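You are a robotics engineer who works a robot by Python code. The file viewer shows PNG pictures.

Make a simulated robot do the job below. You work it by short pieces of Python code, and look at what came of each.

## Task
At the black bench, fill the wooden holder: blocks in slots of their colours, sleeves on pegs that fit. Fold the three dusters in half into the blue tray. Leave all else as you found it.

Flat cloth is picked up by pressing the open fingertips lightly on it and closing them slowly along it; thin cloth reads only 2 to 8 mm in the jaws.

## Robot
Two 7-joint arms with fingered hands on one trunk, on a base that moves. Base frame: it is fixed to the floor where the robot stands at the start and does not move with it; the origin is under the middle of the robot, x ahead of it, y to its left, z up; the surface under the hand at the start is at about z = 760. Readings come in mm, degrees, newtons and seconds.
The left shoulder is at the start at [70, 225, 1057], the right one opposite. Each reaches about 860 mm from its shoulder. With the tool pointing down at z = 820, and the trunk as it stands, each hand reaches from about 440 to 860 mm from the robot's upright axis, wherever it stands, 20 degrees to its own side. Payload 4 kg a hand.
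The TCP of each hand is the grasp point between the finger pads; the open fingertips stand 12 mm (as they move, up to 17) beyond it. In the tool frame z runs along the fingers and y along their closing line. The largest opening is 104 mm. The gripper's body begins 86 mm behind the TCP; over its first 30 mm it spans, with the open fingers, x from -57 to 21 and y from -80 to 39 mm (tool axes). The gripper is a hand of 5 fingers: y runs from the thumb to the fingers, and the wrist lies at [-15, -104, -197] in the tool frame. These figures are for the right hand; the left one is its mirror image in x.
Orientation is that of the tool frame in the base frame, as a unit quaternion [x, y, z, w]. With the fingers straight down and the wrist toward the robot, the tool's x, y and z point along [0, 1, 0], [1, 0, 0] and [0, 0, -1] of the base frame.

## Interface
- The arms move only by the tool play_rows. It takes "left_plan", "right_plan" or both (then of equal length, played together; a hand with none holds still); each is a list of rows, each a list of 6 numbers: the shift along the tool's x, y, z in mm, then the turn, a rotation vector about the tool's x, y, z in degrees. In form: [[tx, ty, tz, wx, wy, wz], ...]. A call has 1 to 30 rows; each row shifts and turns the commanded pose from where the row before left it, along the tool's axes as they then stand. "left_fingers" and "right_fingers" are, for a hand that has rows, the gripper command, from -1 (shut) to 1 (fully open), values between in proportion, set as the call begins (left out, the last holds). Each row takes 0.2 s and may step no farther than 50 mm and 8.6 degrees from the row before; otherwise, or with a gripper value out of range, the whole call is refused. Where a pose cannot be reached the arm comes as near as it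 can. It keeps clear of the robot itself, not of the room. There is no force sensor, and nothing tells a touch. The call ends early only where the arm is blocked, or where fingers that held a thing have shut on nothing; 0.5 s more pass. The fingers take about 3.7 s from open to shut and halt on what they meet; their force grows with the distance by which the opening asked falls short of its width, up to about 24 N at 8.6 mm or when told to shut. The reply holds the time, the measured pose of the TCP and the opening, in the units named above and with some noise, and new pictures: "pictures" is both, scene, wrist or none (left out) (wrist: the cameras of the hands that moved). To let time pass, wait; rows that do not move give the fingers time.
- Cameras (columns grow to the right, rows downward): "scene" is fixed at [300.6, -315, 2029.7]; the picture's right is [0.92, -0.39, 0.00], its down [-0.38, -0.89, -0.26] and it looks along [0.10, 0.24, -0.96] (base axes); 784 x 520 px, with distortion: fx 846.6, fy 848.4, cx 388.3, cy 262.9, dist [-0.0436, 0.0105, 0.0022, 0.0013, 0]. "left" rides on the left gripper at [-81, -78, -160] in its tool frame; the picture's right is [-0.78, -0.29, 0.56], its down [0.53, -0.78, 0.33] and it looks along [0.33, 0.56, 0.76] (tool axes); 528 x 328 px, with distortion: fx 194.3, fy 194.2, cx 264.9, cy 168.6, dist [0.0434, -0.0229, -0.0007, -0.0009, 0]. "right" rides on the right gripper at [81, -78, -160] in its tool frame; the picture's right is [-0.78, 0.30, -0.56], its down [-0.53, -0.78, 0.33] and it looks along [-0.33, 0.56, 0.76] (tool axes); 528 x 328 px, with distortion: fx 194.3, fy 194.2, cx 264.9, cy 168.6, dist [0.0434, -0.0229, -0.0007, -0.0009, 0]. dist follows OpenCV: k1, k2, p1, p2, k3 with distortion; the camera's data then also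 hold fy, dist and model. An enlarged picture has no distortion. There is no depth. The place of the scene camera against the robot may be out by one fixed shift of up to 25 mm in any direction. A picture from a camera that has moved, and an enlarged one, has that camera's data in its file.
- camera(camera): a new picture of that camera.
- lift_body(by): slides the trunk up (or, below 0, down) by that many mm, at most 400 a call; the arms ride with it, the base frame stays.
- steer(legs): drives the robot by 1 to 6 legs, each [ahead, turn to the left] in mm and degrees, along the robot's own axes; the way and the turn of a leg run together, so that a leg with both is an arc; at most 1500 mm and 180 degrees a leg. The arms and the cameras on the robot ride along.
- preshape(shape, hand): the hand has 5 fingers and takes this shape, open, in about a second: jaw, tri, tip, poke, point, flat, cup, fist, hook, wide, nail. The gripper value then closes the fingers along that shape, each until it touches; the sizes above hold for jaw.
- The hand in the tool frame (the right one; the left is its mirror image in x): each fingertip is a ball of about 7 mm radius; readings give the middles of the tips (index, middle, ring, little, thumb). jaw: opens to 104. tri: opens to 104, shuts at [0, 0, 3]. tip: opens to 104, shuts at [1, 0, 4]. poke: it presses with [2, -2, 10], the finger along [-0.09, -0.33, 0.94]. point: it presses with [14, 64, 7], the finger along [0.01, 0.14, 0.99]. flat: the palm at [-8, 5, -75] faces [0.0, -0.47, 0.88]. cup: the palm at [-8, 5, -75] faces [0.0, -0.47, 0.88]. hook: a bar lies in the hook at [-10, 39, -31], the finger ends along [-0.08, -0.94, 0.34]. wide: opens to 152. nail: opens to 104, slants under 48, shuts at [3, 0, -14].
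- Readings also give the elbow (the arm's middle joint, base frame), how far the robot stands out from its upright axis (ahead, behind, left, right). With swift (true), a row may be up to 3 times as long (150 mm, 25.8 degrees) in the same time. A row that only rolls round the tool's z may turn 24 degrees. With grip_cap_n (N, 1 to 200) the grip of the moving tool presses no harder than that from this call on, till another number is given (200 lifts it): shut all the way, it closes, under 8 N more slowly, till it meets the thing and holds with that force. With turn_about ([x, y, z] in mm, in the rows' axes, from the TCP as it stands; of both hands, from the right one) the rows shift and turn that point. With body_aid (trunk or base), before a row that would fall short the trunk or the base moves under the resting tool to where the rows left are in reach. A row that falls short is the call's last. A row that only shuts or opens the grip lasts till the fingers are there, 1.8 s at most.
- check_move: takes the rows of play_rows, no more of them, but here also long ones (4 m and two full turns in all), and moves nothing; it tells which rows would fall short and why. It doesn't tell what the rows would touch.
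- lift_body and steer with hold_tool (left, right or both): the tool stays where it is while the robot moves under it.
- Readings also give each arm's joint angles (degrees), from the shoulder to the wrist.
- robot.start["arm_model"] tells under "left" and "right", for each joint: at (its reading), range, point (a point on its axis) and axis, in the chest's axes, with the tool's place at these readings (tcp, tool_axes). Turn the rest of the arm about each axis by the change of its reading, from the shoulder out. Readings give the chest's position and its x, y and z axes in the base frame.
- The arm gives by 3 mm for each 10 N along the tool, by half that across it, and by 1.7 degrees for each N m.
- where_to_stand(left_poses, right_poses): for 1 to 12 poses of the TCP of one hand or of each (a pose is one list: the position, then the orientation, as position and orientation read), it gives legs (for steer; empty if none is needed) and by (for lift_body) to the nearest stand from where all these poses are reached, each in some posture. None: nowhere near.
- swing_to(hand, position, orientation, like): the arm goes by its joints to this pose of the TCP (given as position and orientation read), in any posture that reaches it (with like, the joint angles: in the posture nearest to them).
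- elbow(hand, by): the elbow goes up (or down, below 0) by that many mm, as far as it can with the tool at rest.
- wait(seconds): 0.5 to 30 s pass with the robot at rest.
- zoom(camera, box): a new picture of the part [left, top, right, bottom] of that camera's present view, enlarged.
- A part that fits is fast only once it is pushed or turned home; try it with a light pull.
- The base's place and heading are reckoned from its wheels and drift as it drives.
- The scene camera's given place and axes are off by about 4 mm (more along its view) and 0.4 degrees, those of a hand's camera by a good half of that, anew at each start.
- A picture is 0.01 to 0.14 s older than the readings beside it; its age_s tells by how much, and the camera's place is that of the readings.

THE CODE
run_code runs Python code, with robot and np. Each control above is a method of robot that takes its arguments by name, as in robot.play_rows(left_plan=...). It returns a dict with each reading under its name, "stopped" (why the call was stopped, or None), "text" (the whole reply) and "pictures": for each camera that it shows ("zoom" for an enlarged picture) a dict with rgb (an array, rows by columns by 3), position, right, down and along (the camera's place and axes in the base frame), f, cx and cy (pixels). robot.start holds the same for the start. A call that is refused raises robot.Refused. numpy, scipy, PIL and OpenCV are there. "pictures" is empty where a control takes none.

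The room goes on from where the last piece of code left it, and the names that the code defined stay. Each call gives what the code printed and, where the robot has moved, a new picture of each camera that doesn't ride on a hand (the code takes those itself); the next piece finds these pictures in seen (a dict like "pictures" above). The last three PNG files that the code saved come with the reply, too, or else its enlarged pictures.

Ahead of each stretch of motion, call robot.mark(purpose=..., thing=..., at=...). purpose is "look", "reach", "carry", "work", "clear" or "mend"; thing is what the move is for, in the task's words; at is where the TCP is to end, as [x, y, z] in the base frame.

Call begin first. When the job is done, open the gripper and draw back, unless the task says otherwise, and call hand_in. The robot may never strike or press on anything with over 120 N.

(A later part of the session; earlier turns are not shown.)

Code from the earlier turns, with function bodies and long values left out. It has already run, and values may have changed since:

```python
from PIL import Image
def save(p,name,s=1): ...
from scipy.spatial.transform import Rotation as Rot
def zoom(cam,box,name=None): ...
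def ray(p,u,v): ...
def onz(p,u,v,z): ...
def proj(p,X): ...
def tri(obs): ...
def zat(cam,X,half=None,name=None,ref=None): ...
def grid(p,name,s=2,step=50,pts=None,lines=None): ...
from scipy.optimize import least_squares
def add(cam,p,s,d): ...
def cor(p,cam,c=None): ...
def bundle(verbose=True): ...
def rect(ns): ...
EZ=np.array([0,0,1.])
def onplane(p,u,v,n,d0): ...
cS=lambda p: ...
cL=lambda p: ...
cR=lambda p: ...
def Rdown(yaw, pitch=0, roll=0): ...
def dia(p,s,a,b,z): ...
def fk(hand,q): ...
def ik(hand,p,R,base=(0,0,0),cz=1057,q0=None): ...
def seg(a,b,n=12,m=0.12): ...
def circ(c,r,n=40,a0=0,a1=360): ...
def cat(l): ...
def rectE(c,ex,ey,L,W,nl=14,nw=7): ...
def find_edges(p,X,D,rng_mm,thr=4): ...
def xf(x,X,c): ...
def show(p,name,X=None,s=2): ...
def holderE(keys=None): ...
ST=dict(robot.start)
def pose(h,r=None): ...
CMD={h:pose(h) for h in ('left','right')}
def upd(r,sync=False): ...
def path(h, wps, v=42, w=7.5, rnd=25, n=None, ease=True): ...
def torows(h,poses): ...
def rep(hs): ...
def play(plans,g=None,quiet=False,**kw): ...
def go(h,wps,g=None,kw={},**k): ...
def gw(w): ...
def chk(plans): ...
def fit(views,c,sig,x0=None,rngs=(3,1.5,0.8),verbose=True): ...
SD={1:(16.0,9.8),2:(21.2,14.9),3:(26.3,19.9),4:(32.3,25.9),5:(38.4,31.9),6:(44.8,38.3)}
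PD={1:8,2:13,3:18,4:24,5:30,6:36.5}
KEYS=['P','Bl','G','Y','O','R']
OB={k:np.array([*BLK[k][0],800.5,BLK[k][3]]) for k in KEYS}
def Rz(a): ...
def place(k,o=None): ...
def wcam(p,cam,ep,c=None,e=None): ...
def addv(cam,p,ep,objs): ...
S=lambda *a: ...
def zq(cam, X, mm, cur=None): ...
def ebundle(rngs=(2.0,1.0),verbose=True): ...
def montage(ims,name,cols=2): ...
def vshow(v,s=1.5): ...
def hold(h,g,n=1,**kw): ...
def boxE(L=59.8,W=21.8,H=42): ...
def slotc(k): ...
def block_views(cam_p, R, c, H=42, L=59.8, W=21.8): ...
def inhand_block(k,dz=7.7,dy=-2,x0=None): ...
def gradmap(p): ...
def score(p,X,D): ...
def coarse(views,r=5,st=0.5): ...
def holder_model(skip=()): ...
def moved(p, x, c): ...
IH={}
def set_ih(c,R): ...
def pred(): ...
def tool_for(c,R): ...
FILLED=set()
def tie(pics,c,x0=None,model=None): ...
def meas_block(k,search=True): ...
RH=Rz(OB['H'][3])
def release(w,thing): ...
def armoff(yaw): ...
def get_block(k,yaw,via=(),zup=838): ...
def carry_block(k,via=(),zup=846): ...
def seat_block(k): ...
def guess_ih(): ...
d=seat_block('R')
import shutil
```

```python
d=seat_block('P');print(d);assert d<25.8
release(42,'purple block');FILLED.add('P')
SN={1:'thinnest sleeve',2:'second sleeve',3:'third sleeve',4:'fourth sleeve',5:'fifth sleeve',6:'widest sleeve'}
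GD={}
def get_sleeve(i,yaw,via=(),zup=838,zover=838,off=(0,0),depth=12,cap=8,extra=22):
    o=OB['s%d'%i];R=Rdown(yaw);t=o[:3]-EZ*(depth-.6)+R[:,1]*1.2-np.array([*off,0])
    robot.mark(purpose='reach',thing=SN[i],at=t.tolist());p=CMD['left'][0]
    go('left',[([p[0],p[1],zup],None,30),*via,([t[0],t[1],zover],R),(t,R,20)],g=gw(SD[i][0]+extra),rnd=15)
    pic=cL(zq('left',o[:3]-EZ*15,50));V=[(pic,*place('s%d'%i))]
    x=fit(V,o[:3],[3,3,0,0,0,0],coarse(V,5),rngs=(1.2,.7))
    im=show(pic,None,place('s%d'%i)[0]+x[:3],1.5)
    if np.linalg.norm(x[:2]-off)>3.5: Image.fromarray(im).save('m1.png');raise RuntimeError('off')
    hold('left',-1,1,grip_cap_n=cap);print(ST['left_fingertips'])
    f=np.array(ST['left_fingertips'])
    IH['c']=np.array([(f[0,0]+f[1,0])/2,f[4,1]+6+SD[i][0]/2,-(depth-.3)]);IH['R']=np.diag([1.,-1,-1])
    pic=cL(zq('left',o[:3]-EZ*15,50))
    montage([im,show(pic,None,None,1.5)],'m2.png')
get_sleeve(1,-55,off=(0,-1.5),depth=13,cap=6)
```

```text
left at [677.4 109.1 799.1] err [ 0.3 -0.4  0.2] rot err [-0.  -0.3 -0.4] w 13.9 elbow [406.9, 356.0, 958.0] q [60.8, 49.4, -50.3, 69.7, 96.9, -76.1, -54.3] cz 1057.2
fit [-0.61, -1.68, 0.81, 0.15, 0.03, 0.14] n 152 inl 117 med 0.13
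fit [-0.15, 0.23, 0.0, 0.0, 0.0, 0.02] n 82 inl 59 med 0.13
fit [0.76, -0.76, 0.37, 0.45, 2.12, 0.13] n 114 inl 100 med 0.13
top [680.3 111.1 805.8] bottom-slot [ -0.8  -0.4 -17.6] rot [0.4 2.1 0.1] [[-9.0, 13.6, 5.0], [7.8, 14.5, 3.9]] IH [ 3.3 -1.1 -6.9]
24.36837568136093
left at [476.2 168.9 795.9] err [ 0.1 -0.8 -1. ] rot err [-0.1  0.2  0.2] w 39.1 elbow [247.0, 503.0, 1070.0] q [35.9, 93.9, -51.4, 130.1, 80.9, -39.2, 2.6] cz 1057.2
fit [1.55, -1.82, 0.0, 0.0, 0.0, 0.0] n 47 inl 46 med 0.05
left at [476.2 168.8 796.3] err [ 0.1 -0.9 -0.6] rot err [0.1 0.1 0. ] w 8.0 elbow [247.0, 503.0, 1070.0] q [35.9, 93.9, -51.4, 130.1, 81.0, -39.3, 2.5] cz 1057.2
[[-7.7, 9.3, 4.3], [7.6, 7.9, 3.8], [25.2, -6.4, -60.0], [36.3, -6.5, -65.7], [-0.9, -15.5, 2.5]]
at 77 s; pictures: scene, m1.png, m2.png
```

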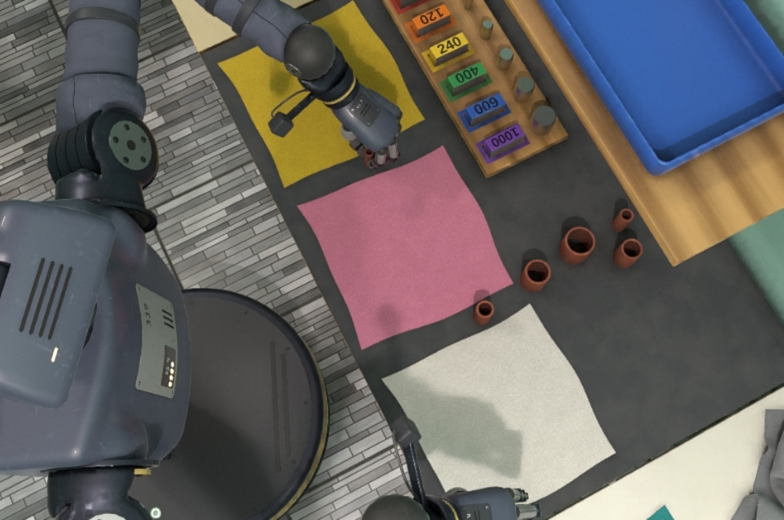

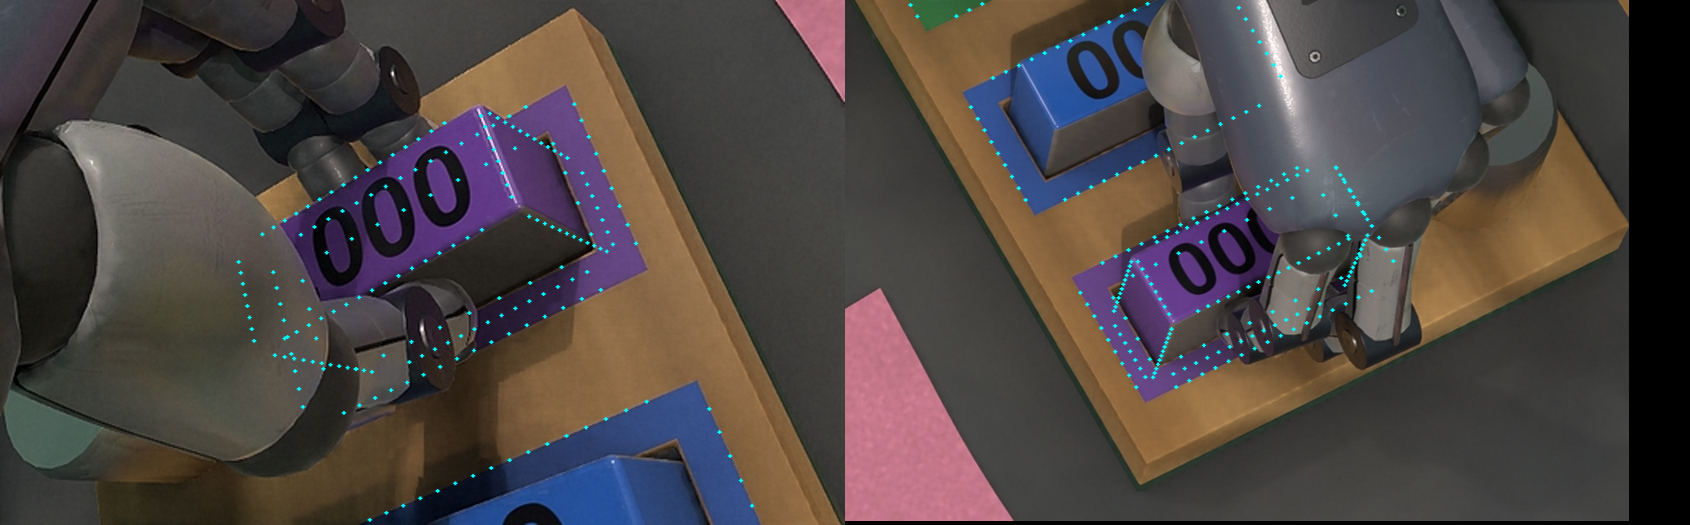

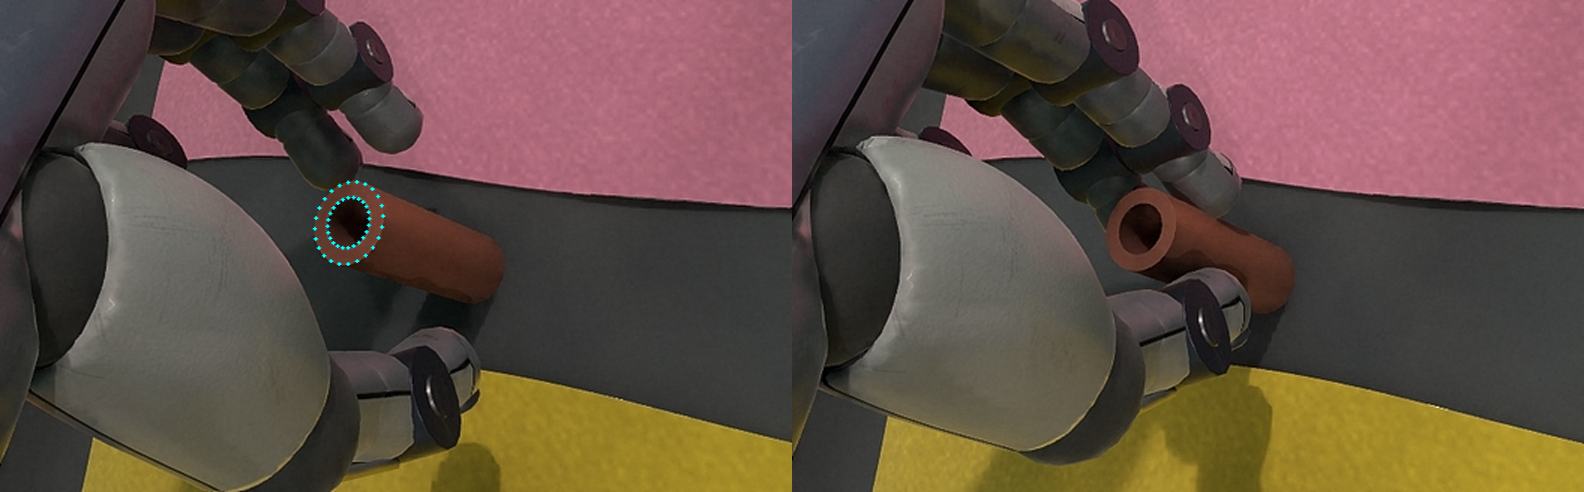

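```python
def pegc(i): return slotc(KEYS[6-i])*[1,1,0]+RH@[70.3,0.2,0]+EZ*816.0
def cylE(p,c,R,r,H,ri=None,top=True,bot=True,n=28,rt=None,h0=2):
    ez=R[:,2];o=np.array(p['position'])-c;u=o-ez*(o@ez);dist=np.linalg.norm(u);u/=dist;w=np.cross(ez,u);M=np.stack([u,w,ez],1)
    al=np.degrees(np.arccos(r/dist));E=[]
    if top: E.append(circ([0,0,0],rt or r,n))
    if ri: E.append(circ([0,0,0],ri,n))
    if bot: E.append(circ([0,0,-H],r,n//2+4,-al+8,al))
    for s in(1,-1):
        a=np.radians(s*al);q=np.array([r*np.cos(a),r*np.sin(a),0]);E.append(seg(q-EZ*h0,q-EZ*H,16,.04))
    X,D=cat(E);return X@M.T+c,D@M.T
def upright(R):
    z=R[:,2];a=np.cross(z,EZ);s=np.linalg.norm(a)
    return R if s<1e-9 else Rot.from_rotvec(a/s*np.arcsin(s)).as_matrix()@R
def frames(keys): return cat([rectE(slotc(k),RH[:,0],RH[:,1],78.2,40,16,10) for k in keys])
def visible(p,X,D,boxes):
    # drop model points hidden behind seated blocks
    o=np.array(p['position']);keep=np.ones(len(X),bool)
    for k in boxes:
        c=slotc(k);a=(X-c)@RH;b=(o-c)@RH
        for t in np.linspace(0,1,9):
            zz=1+23*t;q=a+(b-a)*((zz-a[:,2])/(b[2]-a[:,2]))[:,None]
            keep&=~((abs(q[:,0])<32)&(abs(q[:,1])<13)&(a[:,2]<zz))
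    return X[keep],D[keep]
def meas_sleeve(i,search=True,seated=False):
    c=pegc(i);c1,R1=pred();cur=robot.camera(camera='left')['pictures']['left']
    pn=cL(zq('left',c1-EZ*(25 if seated else 40),52,cur));pw=cL(zq('left',c-EZ*35-RH[:,0]*45,105,cur));ps=cS(zq('scene',c1-EZ*45,70))
    ks=[k for j,k in enumerate(KEYS) if abs(j-(6-i))<=2];F=frames(ks);cs=c-EZ*34.6
    V=[(p,*visible(p,*F,KEYS)) for p in (pn,pw)]
    xh=fit(V,cs,[3,3,1,.15,.15,.25],coarse(V,4.5),rngs=(1.5,1,.7));pl=moved(pn,xh,cs)
    xs=fit([(ps,*visible(ps,*F,KEYS))],cs,[1,1,0,0,0,0],rngs=(1.2,.7));ps=moved(ps,xs,cs)
    mk=lambda p,R,cc:(p,*cylE(p,cc,R,SD[i][0]/2,50,SD[i][1]/2))
    if search: c1=c1+coarse([mk(pl,R1,c1)],4)[:3]
    V=[mk(pl,R1,c1)];x=fit(V,c1,[2,2,.6,3,3,0],rngs=(2.5,1.5,.7))
    c2=c1+x[:3];R2=Rot.from_rotvec(np.radians(x[3:])).as_matrix()@R1;set_ih(c2,R2)
    print('top',c2,'bottom-peg',c2-R2[:,2]*50-c,'axis deg',np.degrees(R2[:2,2]),ST['left_fingertips'][:2],'IH',IH['c'])
    pe=lambda p:cylE(p,c,np.eye(3),PD[i]/2,34.6,rt=PD[i]/2-1.9,h0=4)
    montage([show(pl,None,np.concatenate([mk(pl,R2,c2)[1],pe(pl)[0],F[0]]),1.7),show(ps,None,np.concatenate([mk(ps,R2,c2)[1],pe(ps)[0]]),1)],'m1.png',2)
    global LASTP;LASTP=(pl,ps,moved(pw,xh,cs));return c2,R2
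def carry_sleeve(i,yaw,via=(),zup=None,clear=5.5):
    c=pegc(i);R=Rdown(yaw);t=c+EZ*(50+clear)-R@IH['c'];p=CMD['left'][0]
    robot.mark(purpose='carry',thing=SN[i],at=(t-EZ*40).tolist())
    go('left',[([p[0],p[1],zup or t[2]],None,26),*via,(t,R,30)],rnd=15)
    return meas_sleeve(i)
carry_sleeve(1,-10,via=[([625,370,863],Rdown(-20))])
show(LASTP[0],'m2.png',None,3);
```

```text
left at [727.6 418.  858.2] err [-0.2 -0.9 -0.6] rot err [-0.1  0.1  0. ] w 8.2 elbow [321.0, 463.0, 1010.0] q [53.3, 74.8, -40.1, 67.5, 78.9, -62.6, -4.6] cz 1056.7
fit [-0.87, -2.58, 3.39, 0.07, -2.28, 0.05] n 135 inl 123 med 0.1
fit [-0.19, -0.31, 0.0, 0.0, 0.0, 0.0] n 88 inl 88 med 0.03
fit [1.28, 1.0, -2.15, -0.69, 3.62, 0.0] n 99 inl 94 med 0.03
top [731.1 421.1 869.4] bottom-peg [1.6 1.4 3.5] axis deg [3.6 0.7] [[-8.6, 8.2, 4.1], [9.0, 8.3, 4.2]] IH [  2.7   2.9 -10.6]
at 80 s; pictures: scene, m1.png, m2.png
```

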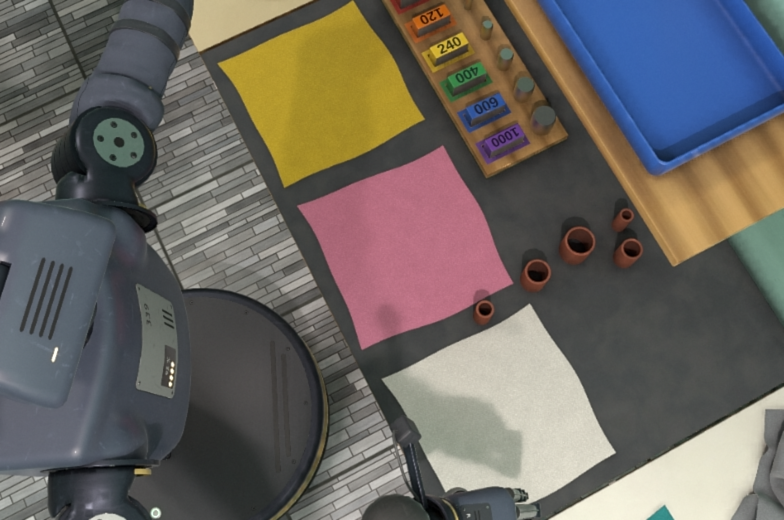

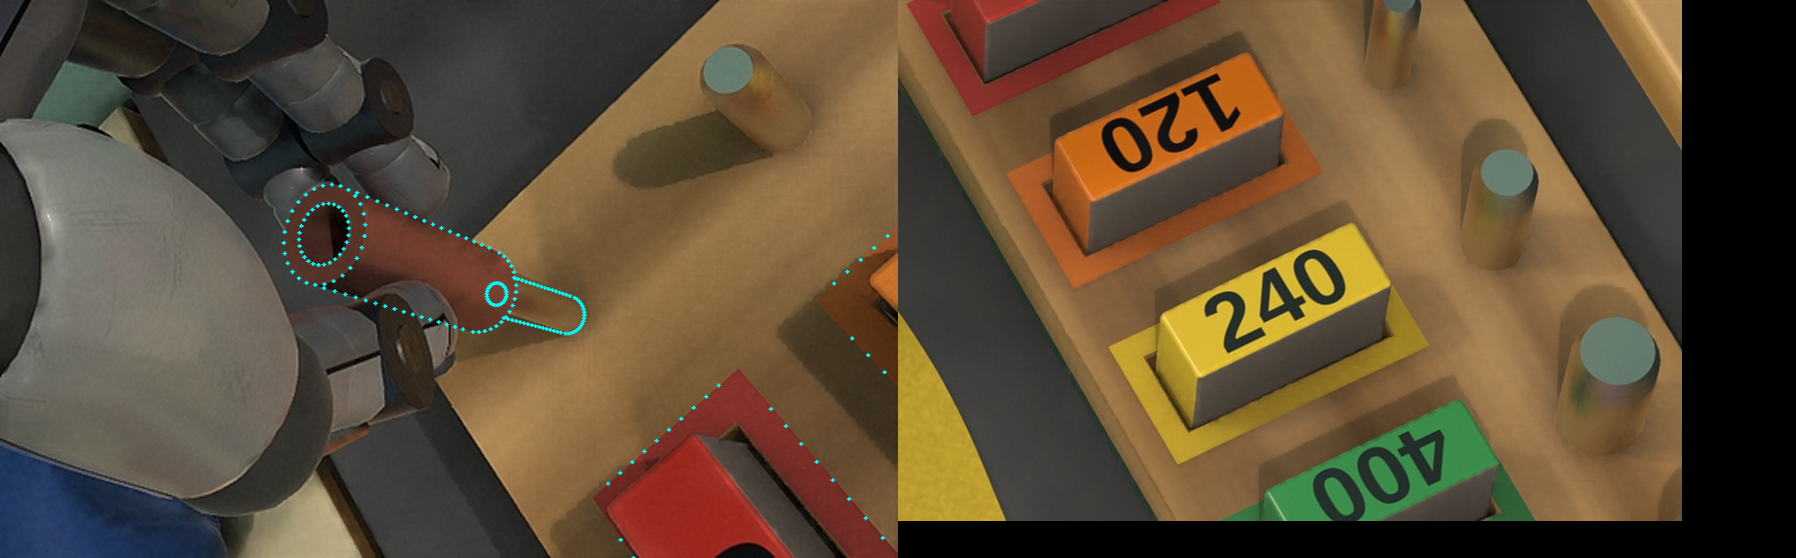

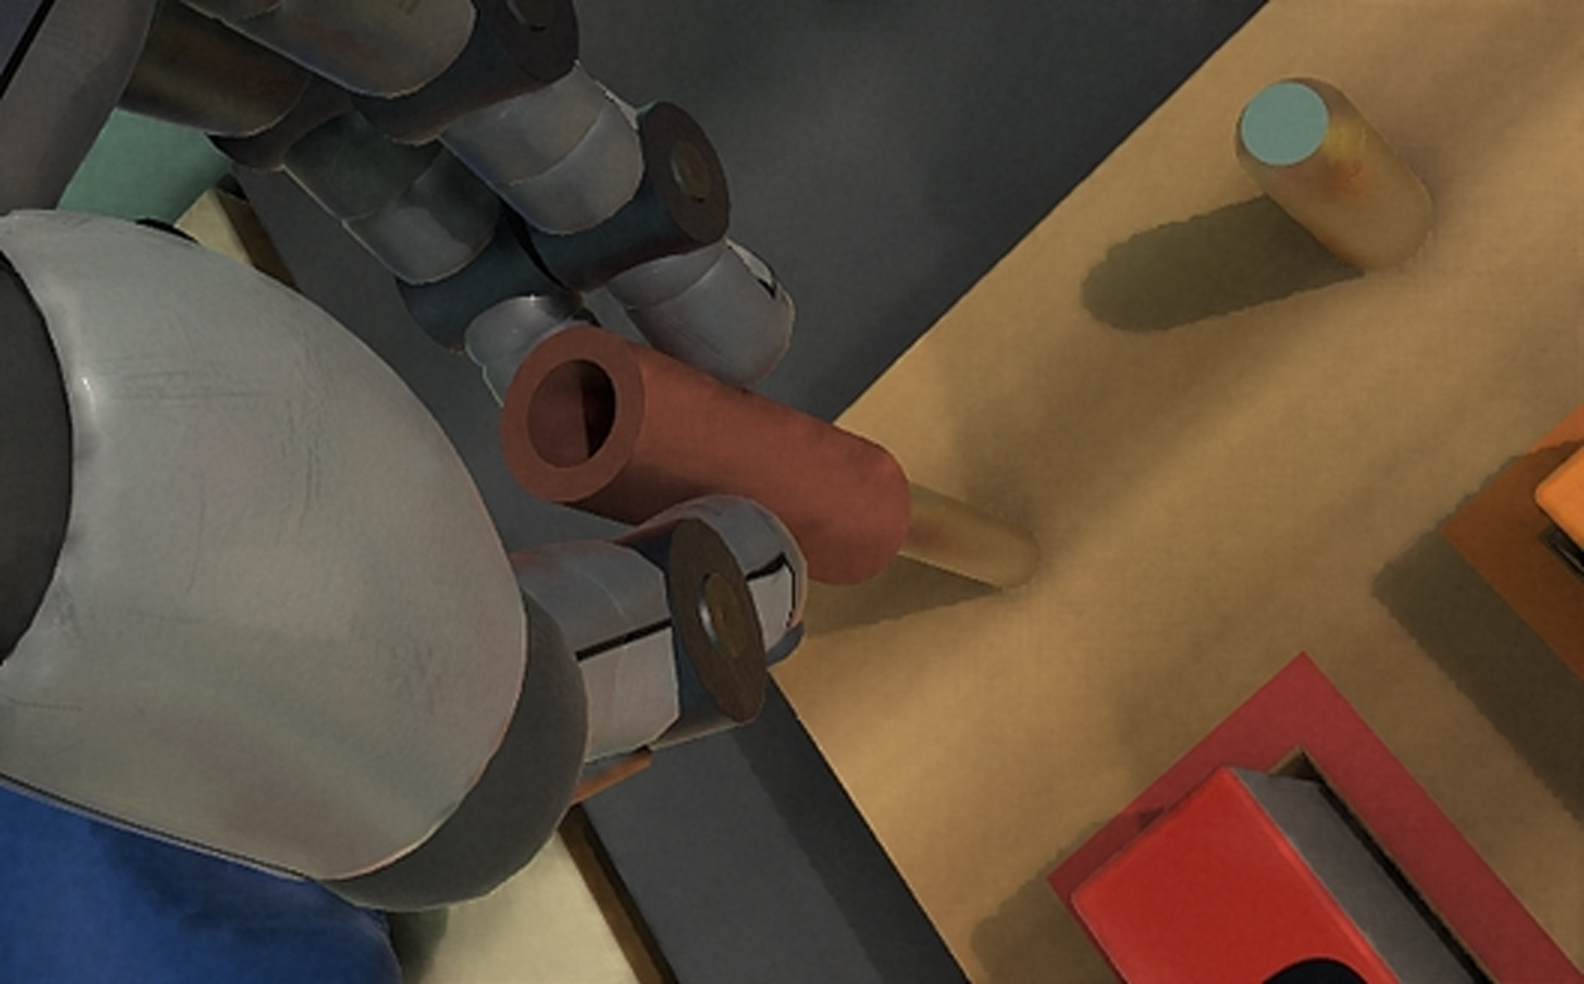

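```python
def fit(views,c,sig,x0=None,rngs=(3,1.5,0.8),verbose=True):
    xp=np.zeros(6) if x0 is None else np.array(x0,float);x=xp.copy();sig=np.array(sig,float);fr=sig>0.05
    def full(y): z=xp.copy();z[fr]=y;return z
    for rg in rngs:
        E=[]
        for p,X,D in views:
            e=find_edges(p,xf(x,X,c),Rot.from_rotvec(np.radians(x[3:])).apply(D),rg)
            if e: E.append((p,X[[k[0] for k in e]],np.array([k[1] for k in e]),np.array([k[2] for k in e]),np.array([k[3] for k in e])))
        def raw(y): return np.concatenate([((proj(p,xf(full(y),X,c))-uv)*n).sum(1)*m for p,X,uv,n,m in E])
        def f(y):
            a=raw(y)/0.2;k=max(1,rg)
            return np.concatenate([np.sign(a)*k*np.sqrt(np.log1p((a/k)**2))*np.sqrt(25/max(25,len(a))),(y-xp[fr])/sig[fr]])
        x=full(least_squares(f,x[fr]).x)
    r=raw(x[fr])
    if verbose: print('fit',np.round(x,2).tolist(),'n',len(r),'inl',int((abs(r)<0.35).sum()),'med',round(float(np.median(abs(r))),2))
    return x
DONE=set()
def meas_sleeve(i,search=True,seated=False):
    c=pegc(i);c1,R1=pred();cur=robot.camera(camera='left')['pictures']['left']
    pn=cL(zq('left',c1-EZ*(25 if seated else 40),52,cur));pw=cL(zq('left',c-EZ*35-RH[:,0]*35-RH[:,1]*20,100,cur));ps=cS(zq('scene',c1-EZ*45,70))
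    ks=[k for j,k in enumerate(KEYS) if abs(j-(6-i))<=2];F=frames(ks);cs=c-EZ*34.6
    PG=[circ(pegc(j),PD[j]/2-1.9,30) for j in (i+1,i+2) if j<=6 and j not in DONE]
    V=[(p,*cat([visible(p,*F,KEYS)]+PG)) for p in (pn,pw)]
    xh=fit(V,cs,[3,3,1,.2,.2,.25],coarse(V,4.5),rngs=(1.5,1,.7));pl=moved(pn,xh,cs)
    xs=fit([(ps,*visible(ps,*F,KEYS))],cs,[1,1,0,0,0,0],rngs=(1.2,.7));ps=moved(ps,xs,cs)
    mk=lambda p,R,cc:(p,*cylE(p,cc,R,SD[i][0]/2,50,SD[i][1]/2))
    if search: c1=c1+coarse([mk(pl,R1,c1)],4)[:3]
    V=[mk(pl,R1,c1)];x=fit(V,c1,[2,2,1,3,3,0],rngs=(2.5,1.5,.7))
    c2=c1+x[:3];R2=Rot.from_rotvec(np.radians(x[3:])).as_matrix()@R1;set_ih(c2,R2)
    print('top',c2,'bottom-peg',c2-R2[:,2]*50-c,'axis deg',np.degrees(R2[:2,2]),ST['left_fingertips'][:2],'IH',IH['c'])
    pe=lambda p:cylE(p,c,np.eye(3),PD[i]/2,34.6,rt=PD[i]/2-1.9,h0=4,n=12)
    montage([show(pl,None,np.concatenate([mk(pl,R2,c2)[1],pe(pl)[0][::2],F[0]]+[a[0] for a in PG]),1.7),show(ps,None,np.concatenate([mk(ps,R2,c2)[1],pe(ps)[0]]),1)],'m1.png',2)
    global LASTP;LASTP=(pl,ps,moved(pw,xh,cs));return c2,R2
IH['c']=np.array([1.,-1,-12.7]);IH['R']=np.diag([1.,-1,-1])
meas_sleeve(1)
show(LASTP[2],'m2.png',np.concatenate([frames(KEYS)[0]]+[circ(pegc(j),PD[j]/2-1.9,14)[0] for j in PD]),2.6);
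```

```text
fit [-0.55, -2.62, 0.99, 0.0, 0.04, 0.06] n 194 inl 178 med 0.15
fit [-0.15, -0.2, 0.0, 0.0, 0.0, 0.0] n 88 inl 88 med 0.04
fit [-0.08, 0.13, 0.05, -0.69, 1.36, 0.0] n 96 inl 92 med 0.03
top [727.4 421.1 871.6] bottom-peg [-0.1  1.5  5.6] axis deg [1.4 0.7] [[-8.6, 8.2, 4.1], [9.0, 8.3, 4.2]] IH [  2.2  -0.8 -12.8]
at 80 s; pictures: m1.png, m2.png
```

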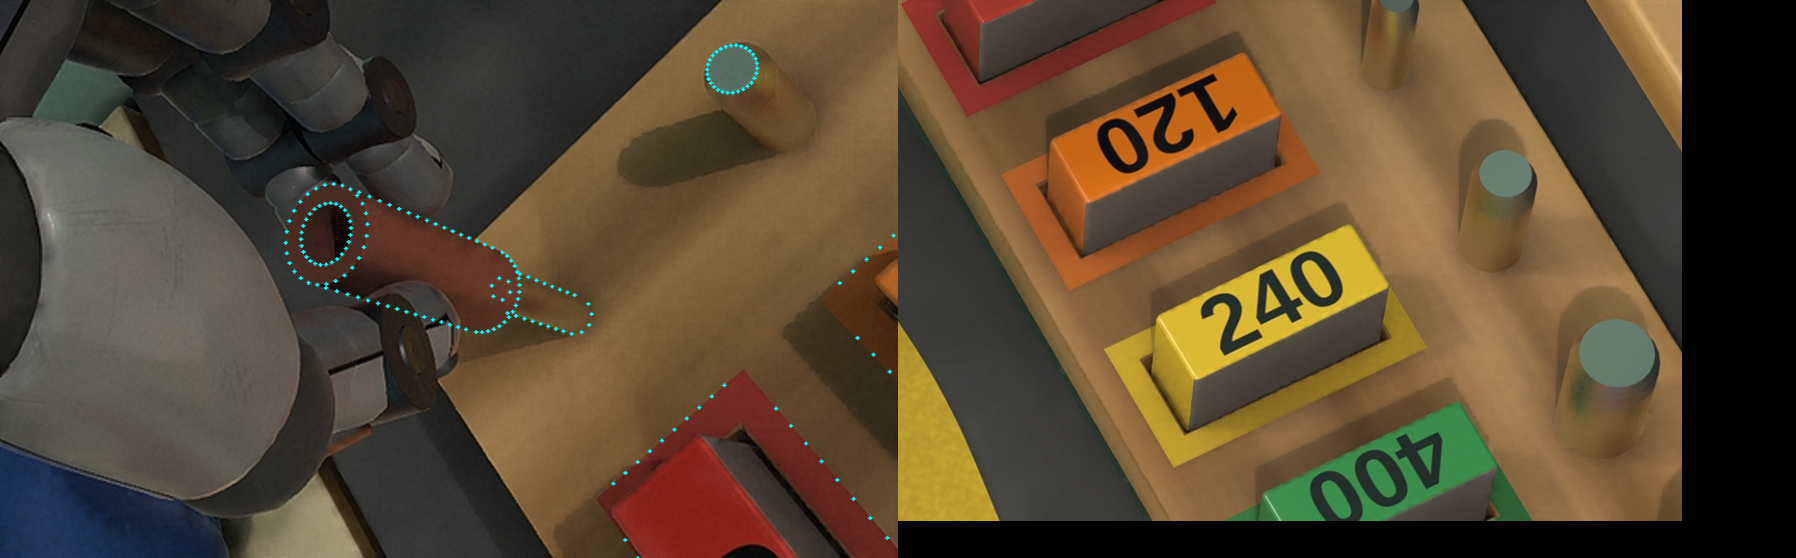

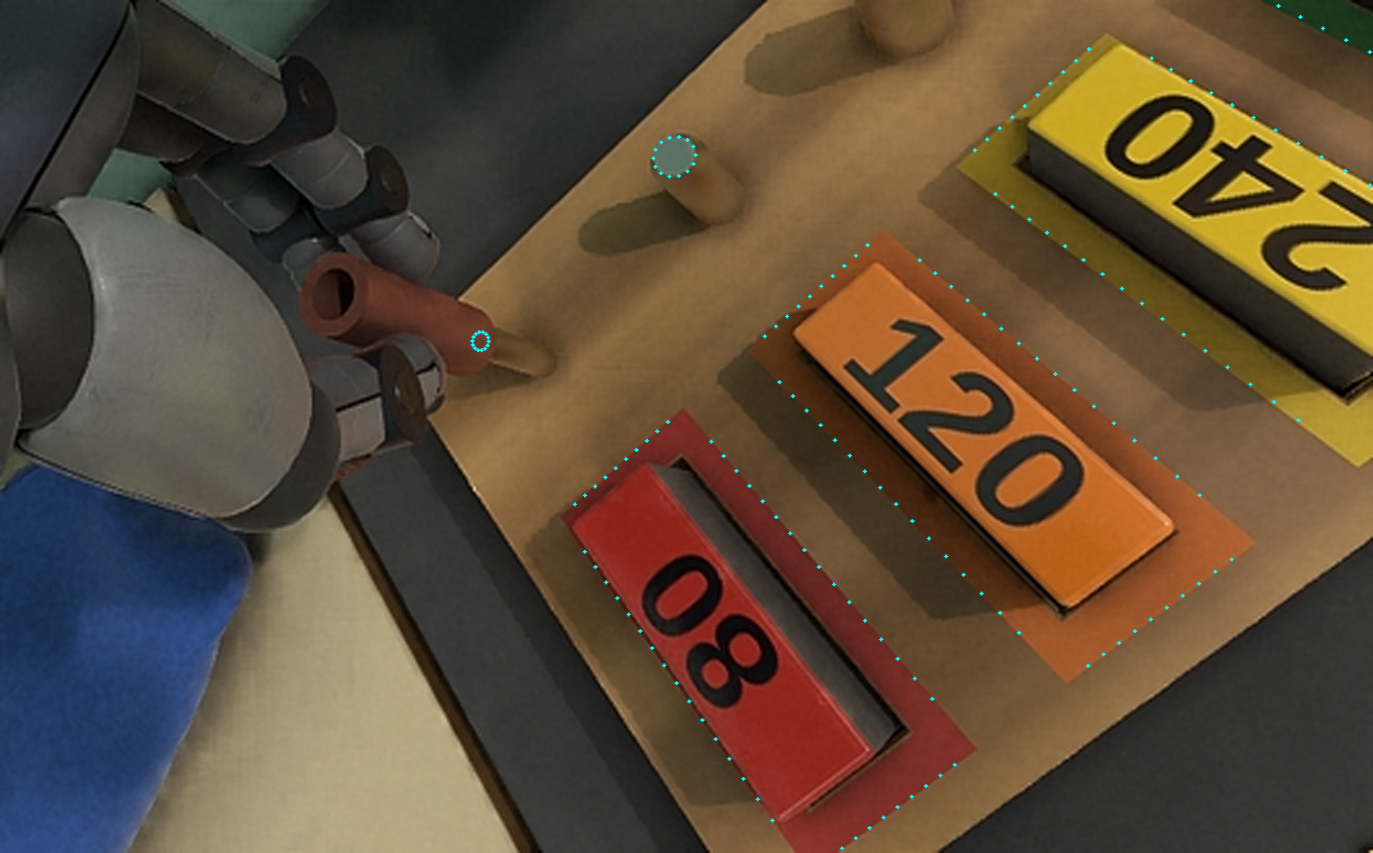

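```python
def seat_sleeve(i):
    c=pegc(i);c1,R1=pred();R=upright(R1)
    p1,Rt=tool_for(c+EZ*52,R)
    pre=path('left',[(p1,Rt)],v=5,w=3,ease=False)
    play({'left':pre+[(p1-EZ*d,Rt) for d in (2,5,9,16,24,31,35,36.4)]})
    c2,R2=meas_sleeve(i,True,True);return c2[2]-781.4
print(seat_sleeve(1))
```

```text
left at [727.3 416.  818.8] err [ 0.3 -0.9 -0. ] rot err [-0.1  0.2  0. ] w 6.8 elbow [313.0, 467.0, 1007.0] q [49.0, 76.1, -44.1, 69.1, 80.7, -53.9, -3.2] cz 1057.0
fit [-0.46, -2.77, 1.21, -0.02, 0.05, 0.02] n 153 inl 139 med 0.14
fit [-0.18, -0.3, 0.0, 0.0, 0.0, 0.0] n 88 inl 88 med 0.03
fit [-0.21, 0.23, 0.23, -0.94, -1.19, 0.0] n 97 inl 97 med 0.02
top [726.1 419.3 831.8] bottom-peg [  0.8  -0.6 -34.1] axis deg [-1.2  0.9] [[-8.6, 8.2, 4.1], [8.1, 7.6, 3.9]] IH [  2.4  -1.  -13. ]
50.43261868470529
at 83 s; pictures: scene, m1.png
```

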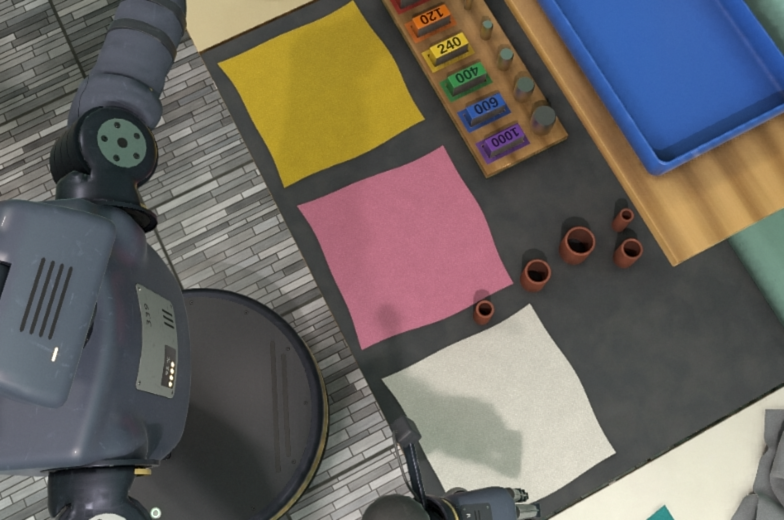

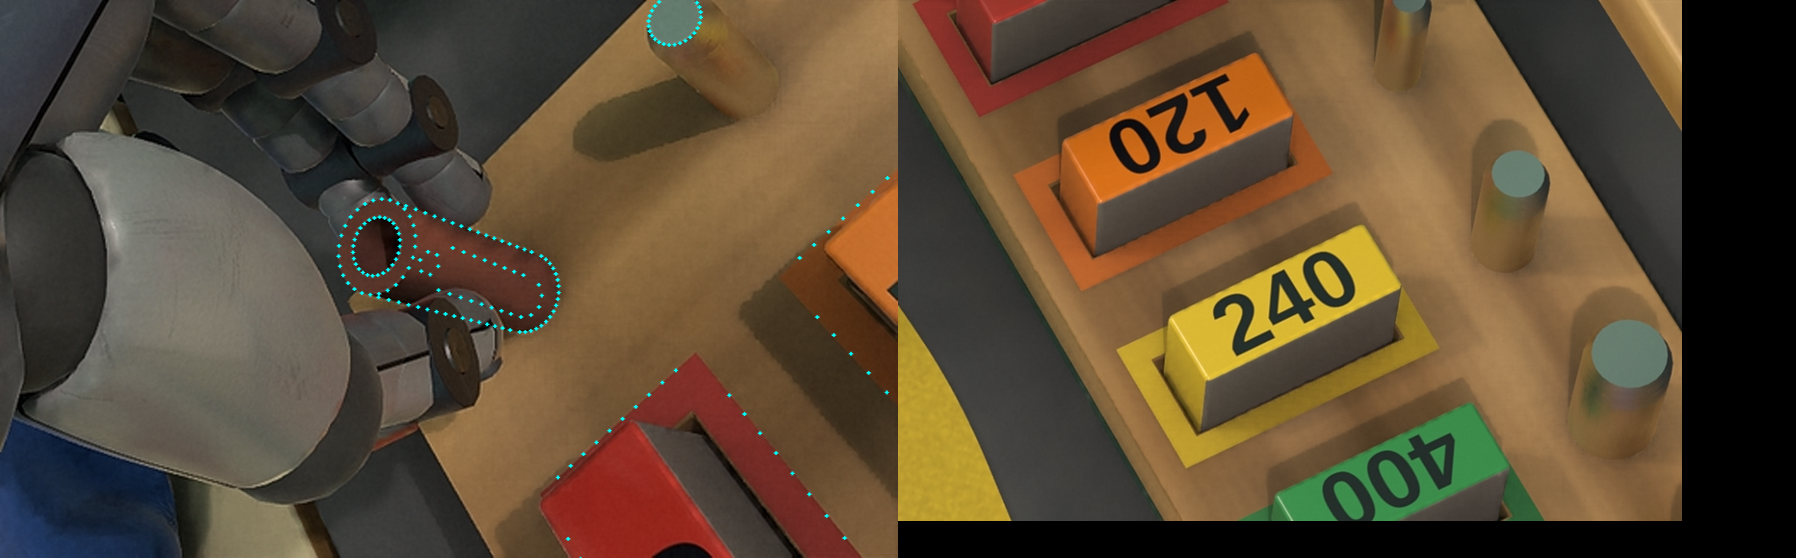

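```python
def rel_sleeve(i):
    release(SD[i][0]+16,SN[i]);DONE.add(i)
rel_sleeve(1)
get_sleeve(2,-15,zup=852,via=[([745,120,848],Rdown(-12))],zover=830,off=(0,1),depth=13,cap=6)
assert 8<ST['left_grip_width']<24
carry_sleeve(2,-5,zup=826,via=[([730,20,853],Rdown(-10)),([690,130,860],None),([685,335,861],Rdown(-5))])
```

```text
left at [796.1 -78.8 796.7] err [ 0.2 -1.  -0.2] rot err [-0.1 -0.1  0. ] w 39.3 elbow [454.0, 154.0, 972.0] q [72.8, 14.1, -57.4, 43.5, 40.7, -62.9, 29.6] cz 1057.8
fit [-1.04, 0.5, 0.0, 0.0, 0.0, 0.0] n 48 inl 48 med 0.02
left at [796.  -78.5 797.3] err [ 0.1 -0.7  0.4] rot err [-0.1 -0.1  0. ] w 11.4 elbow [455.0, 154.0, 972.0] q [72.8, 14.2, -57.4, 43.6, 40.7, -62.9, 29.6] cz 1057.8
[[-9.4, 12.4, 3.3], [7.4, 15.4, 3.8], [24.2, -7.5, -59.4], [35.8, -7.9, -64.4], [-0.7, -14.8, 2.5]]
left at [729.1 358.9 858.8] err [-0.1 -1.  -0. ] rot err [ 0.   0.2 -0.1] w 13.5 elbow [329.0, 456.0, 1005.0] q [54.6, 72.8, -42.8, 77.1, 69.1, -64.4, 13.5] cz 1057.4
fit [-0.47, -2.27, 0.3, -0.05, 0.05, 0.01] n 212 inl 185 med 0.11
fit [-0.18, -0.3, 0.0, 0.0, 0.0, 0.0] n 82 inl 82 med 0.05
fit [2.37, 2.39, -0.02, -2.93, 2.09, 0.0] n 94 inl 90 med 0.05
top [731.3 364.1 871.5] bottom-peg [-1.5  2.8  5.6] axis deg [2.1 2.9] [[-9.4, 11.1, 2.7], [9.4, 13.7, 3.6]] IH [  4.4   1.7 -12.7]
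at 93 s; pictures: scene, m2.png, m1.png
```

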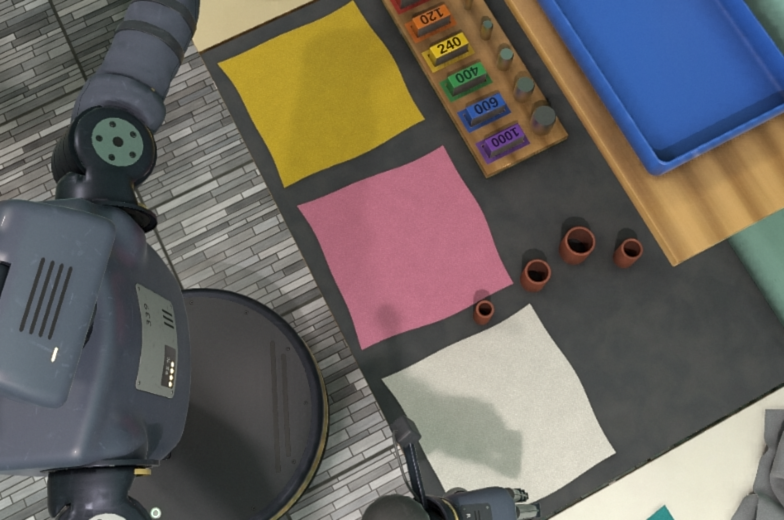

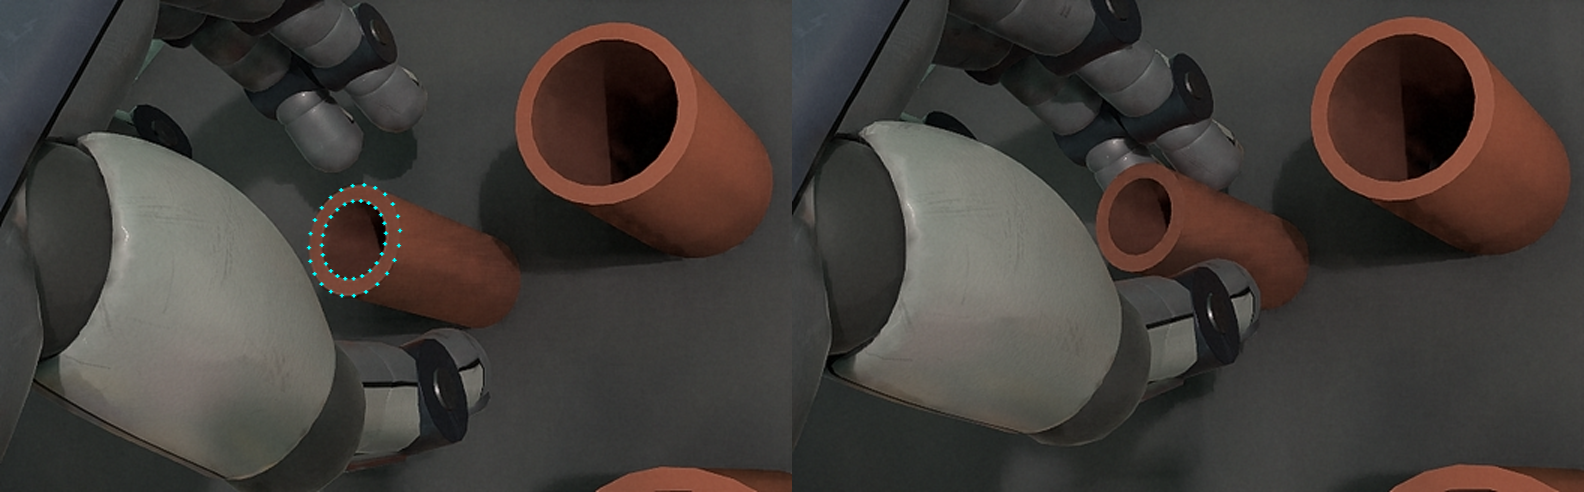

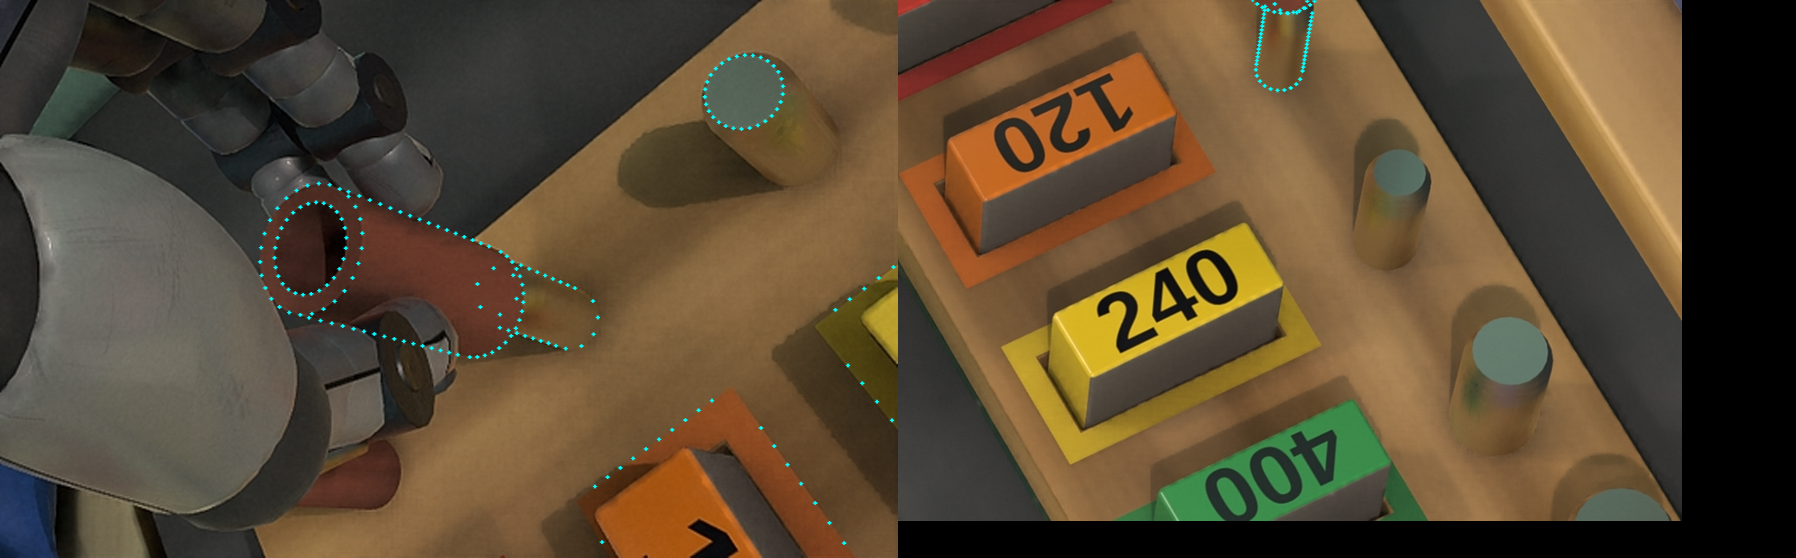

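```python
d=seat_sleeve(2);print(d);shutil.copy('m1.png','m3.png');assert d<52
rel_sleeve(2)
get_sleeve(3,-25,zup=852,via=[([600,40,850],Rdown(-18))],zover=834,off=(0,.5),depth=13,cap=7)
assert 12<ST['left_grip_width']<29
carry_sleeve(3,2,zup=840,via=[([600,60,858],Rdown(-12)),([675,270,859],Rdown(2))],clear=5)
```

```text
left at [729.8 354.4 819. ] err [ 0.5 -0.8  0.3] rot err [-0.2  0.1  0.1] w 13.7 elbow [323.0, 458.0, 997.0] q [49.2, 73.1, -44.5, 80.0, 64.1, -57.3, 18.1] cz 1057.4
fit [-0.43, -2.3, 0.8, -0.08, 0.02, -0.02] n 174 inl 152 med 0.13
fit [-0.18, -0.3, 0.0, 0.0, 0.0, 0.0] n 82 inl 82 med 0.05
fit [0.24, 0.53, -0.23, -1.01, -0.67, 0.0] n 95 inl 90 med 0.03
top [731.2 359.8 831.4] bottom-peg [  0.8   0.1 -34.6] axis deg [-0.7  1. ] [[-9.4, 11.1, 2.7], [9.4, 13.7, 3.6]] IH [  5.4   1.8 -12.4]
49.96773600535789
left at [ 537.6 -127.5  796.6] err [ 0.5 -1.5 -0.3] rot err [-0.1  0.2  0.3] w 46.4 elbow [431.0, 229.0, 910.0] q [59.5, 25.9, -64.7, 107.3, 33.2, -89.6, 60.2] cz 1057.4
fit [0.8, 1.09, 0.0, 0.0, 0.0, 0.0] n 43 inl 42 med 0.02
left at [ 537.5 -127.2  796.8] err [ 0.4 -1.2 -0.1] rot err [-0.1  0.2  0.3] w 15.0 elbow [431.0, 229.0, 910.0] q [59.5, 26.0, -64.7, 107.4, 33.2, -89.6, 60.2] cz 1057.4
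[[-8.7, 13.0, 4.1], [8.7, 15.5, 5.2], [24.3, -6.9, -59.6], [36.2, -7.7, -65.4], [-0.8, -19.5, 5.2]]
left at [736.1 296.9 858.5] err [ 0.1 -1.5  0.2] rot err [-0.2 -0.   0.1] w 15.4 elbow [354.0, 433.0, 992.0] q [57.3, 66.5, -44.5, 82.5, 57.1, -70.6, 30.9] cz 1057.6
fit [-0.6, -1.76, 0.23, -0.03, 0.07, 0.0] n 248 inl 220 med 0.11
fit [-0.04, -0.23, 0.0, 0.0, 0.0, 0.0] n 59 inl 59 med 0.05
fit [0.06, -0.25, -0.03, -0.94, 2.91, 0.0] n 85 inl 80 med 0.06
top [737.7 302.2 871. ] bottom-peg [-0.5  2.9  5. ] axis deg [2.9 0.9] [[-8.7, 13.0, 4.1], [10.0, 16.5, 4.3]] IH [  3.7   1.8 -12.7]
at 106 s; pictures: scene, m3.png, m2.png, m1.png
```

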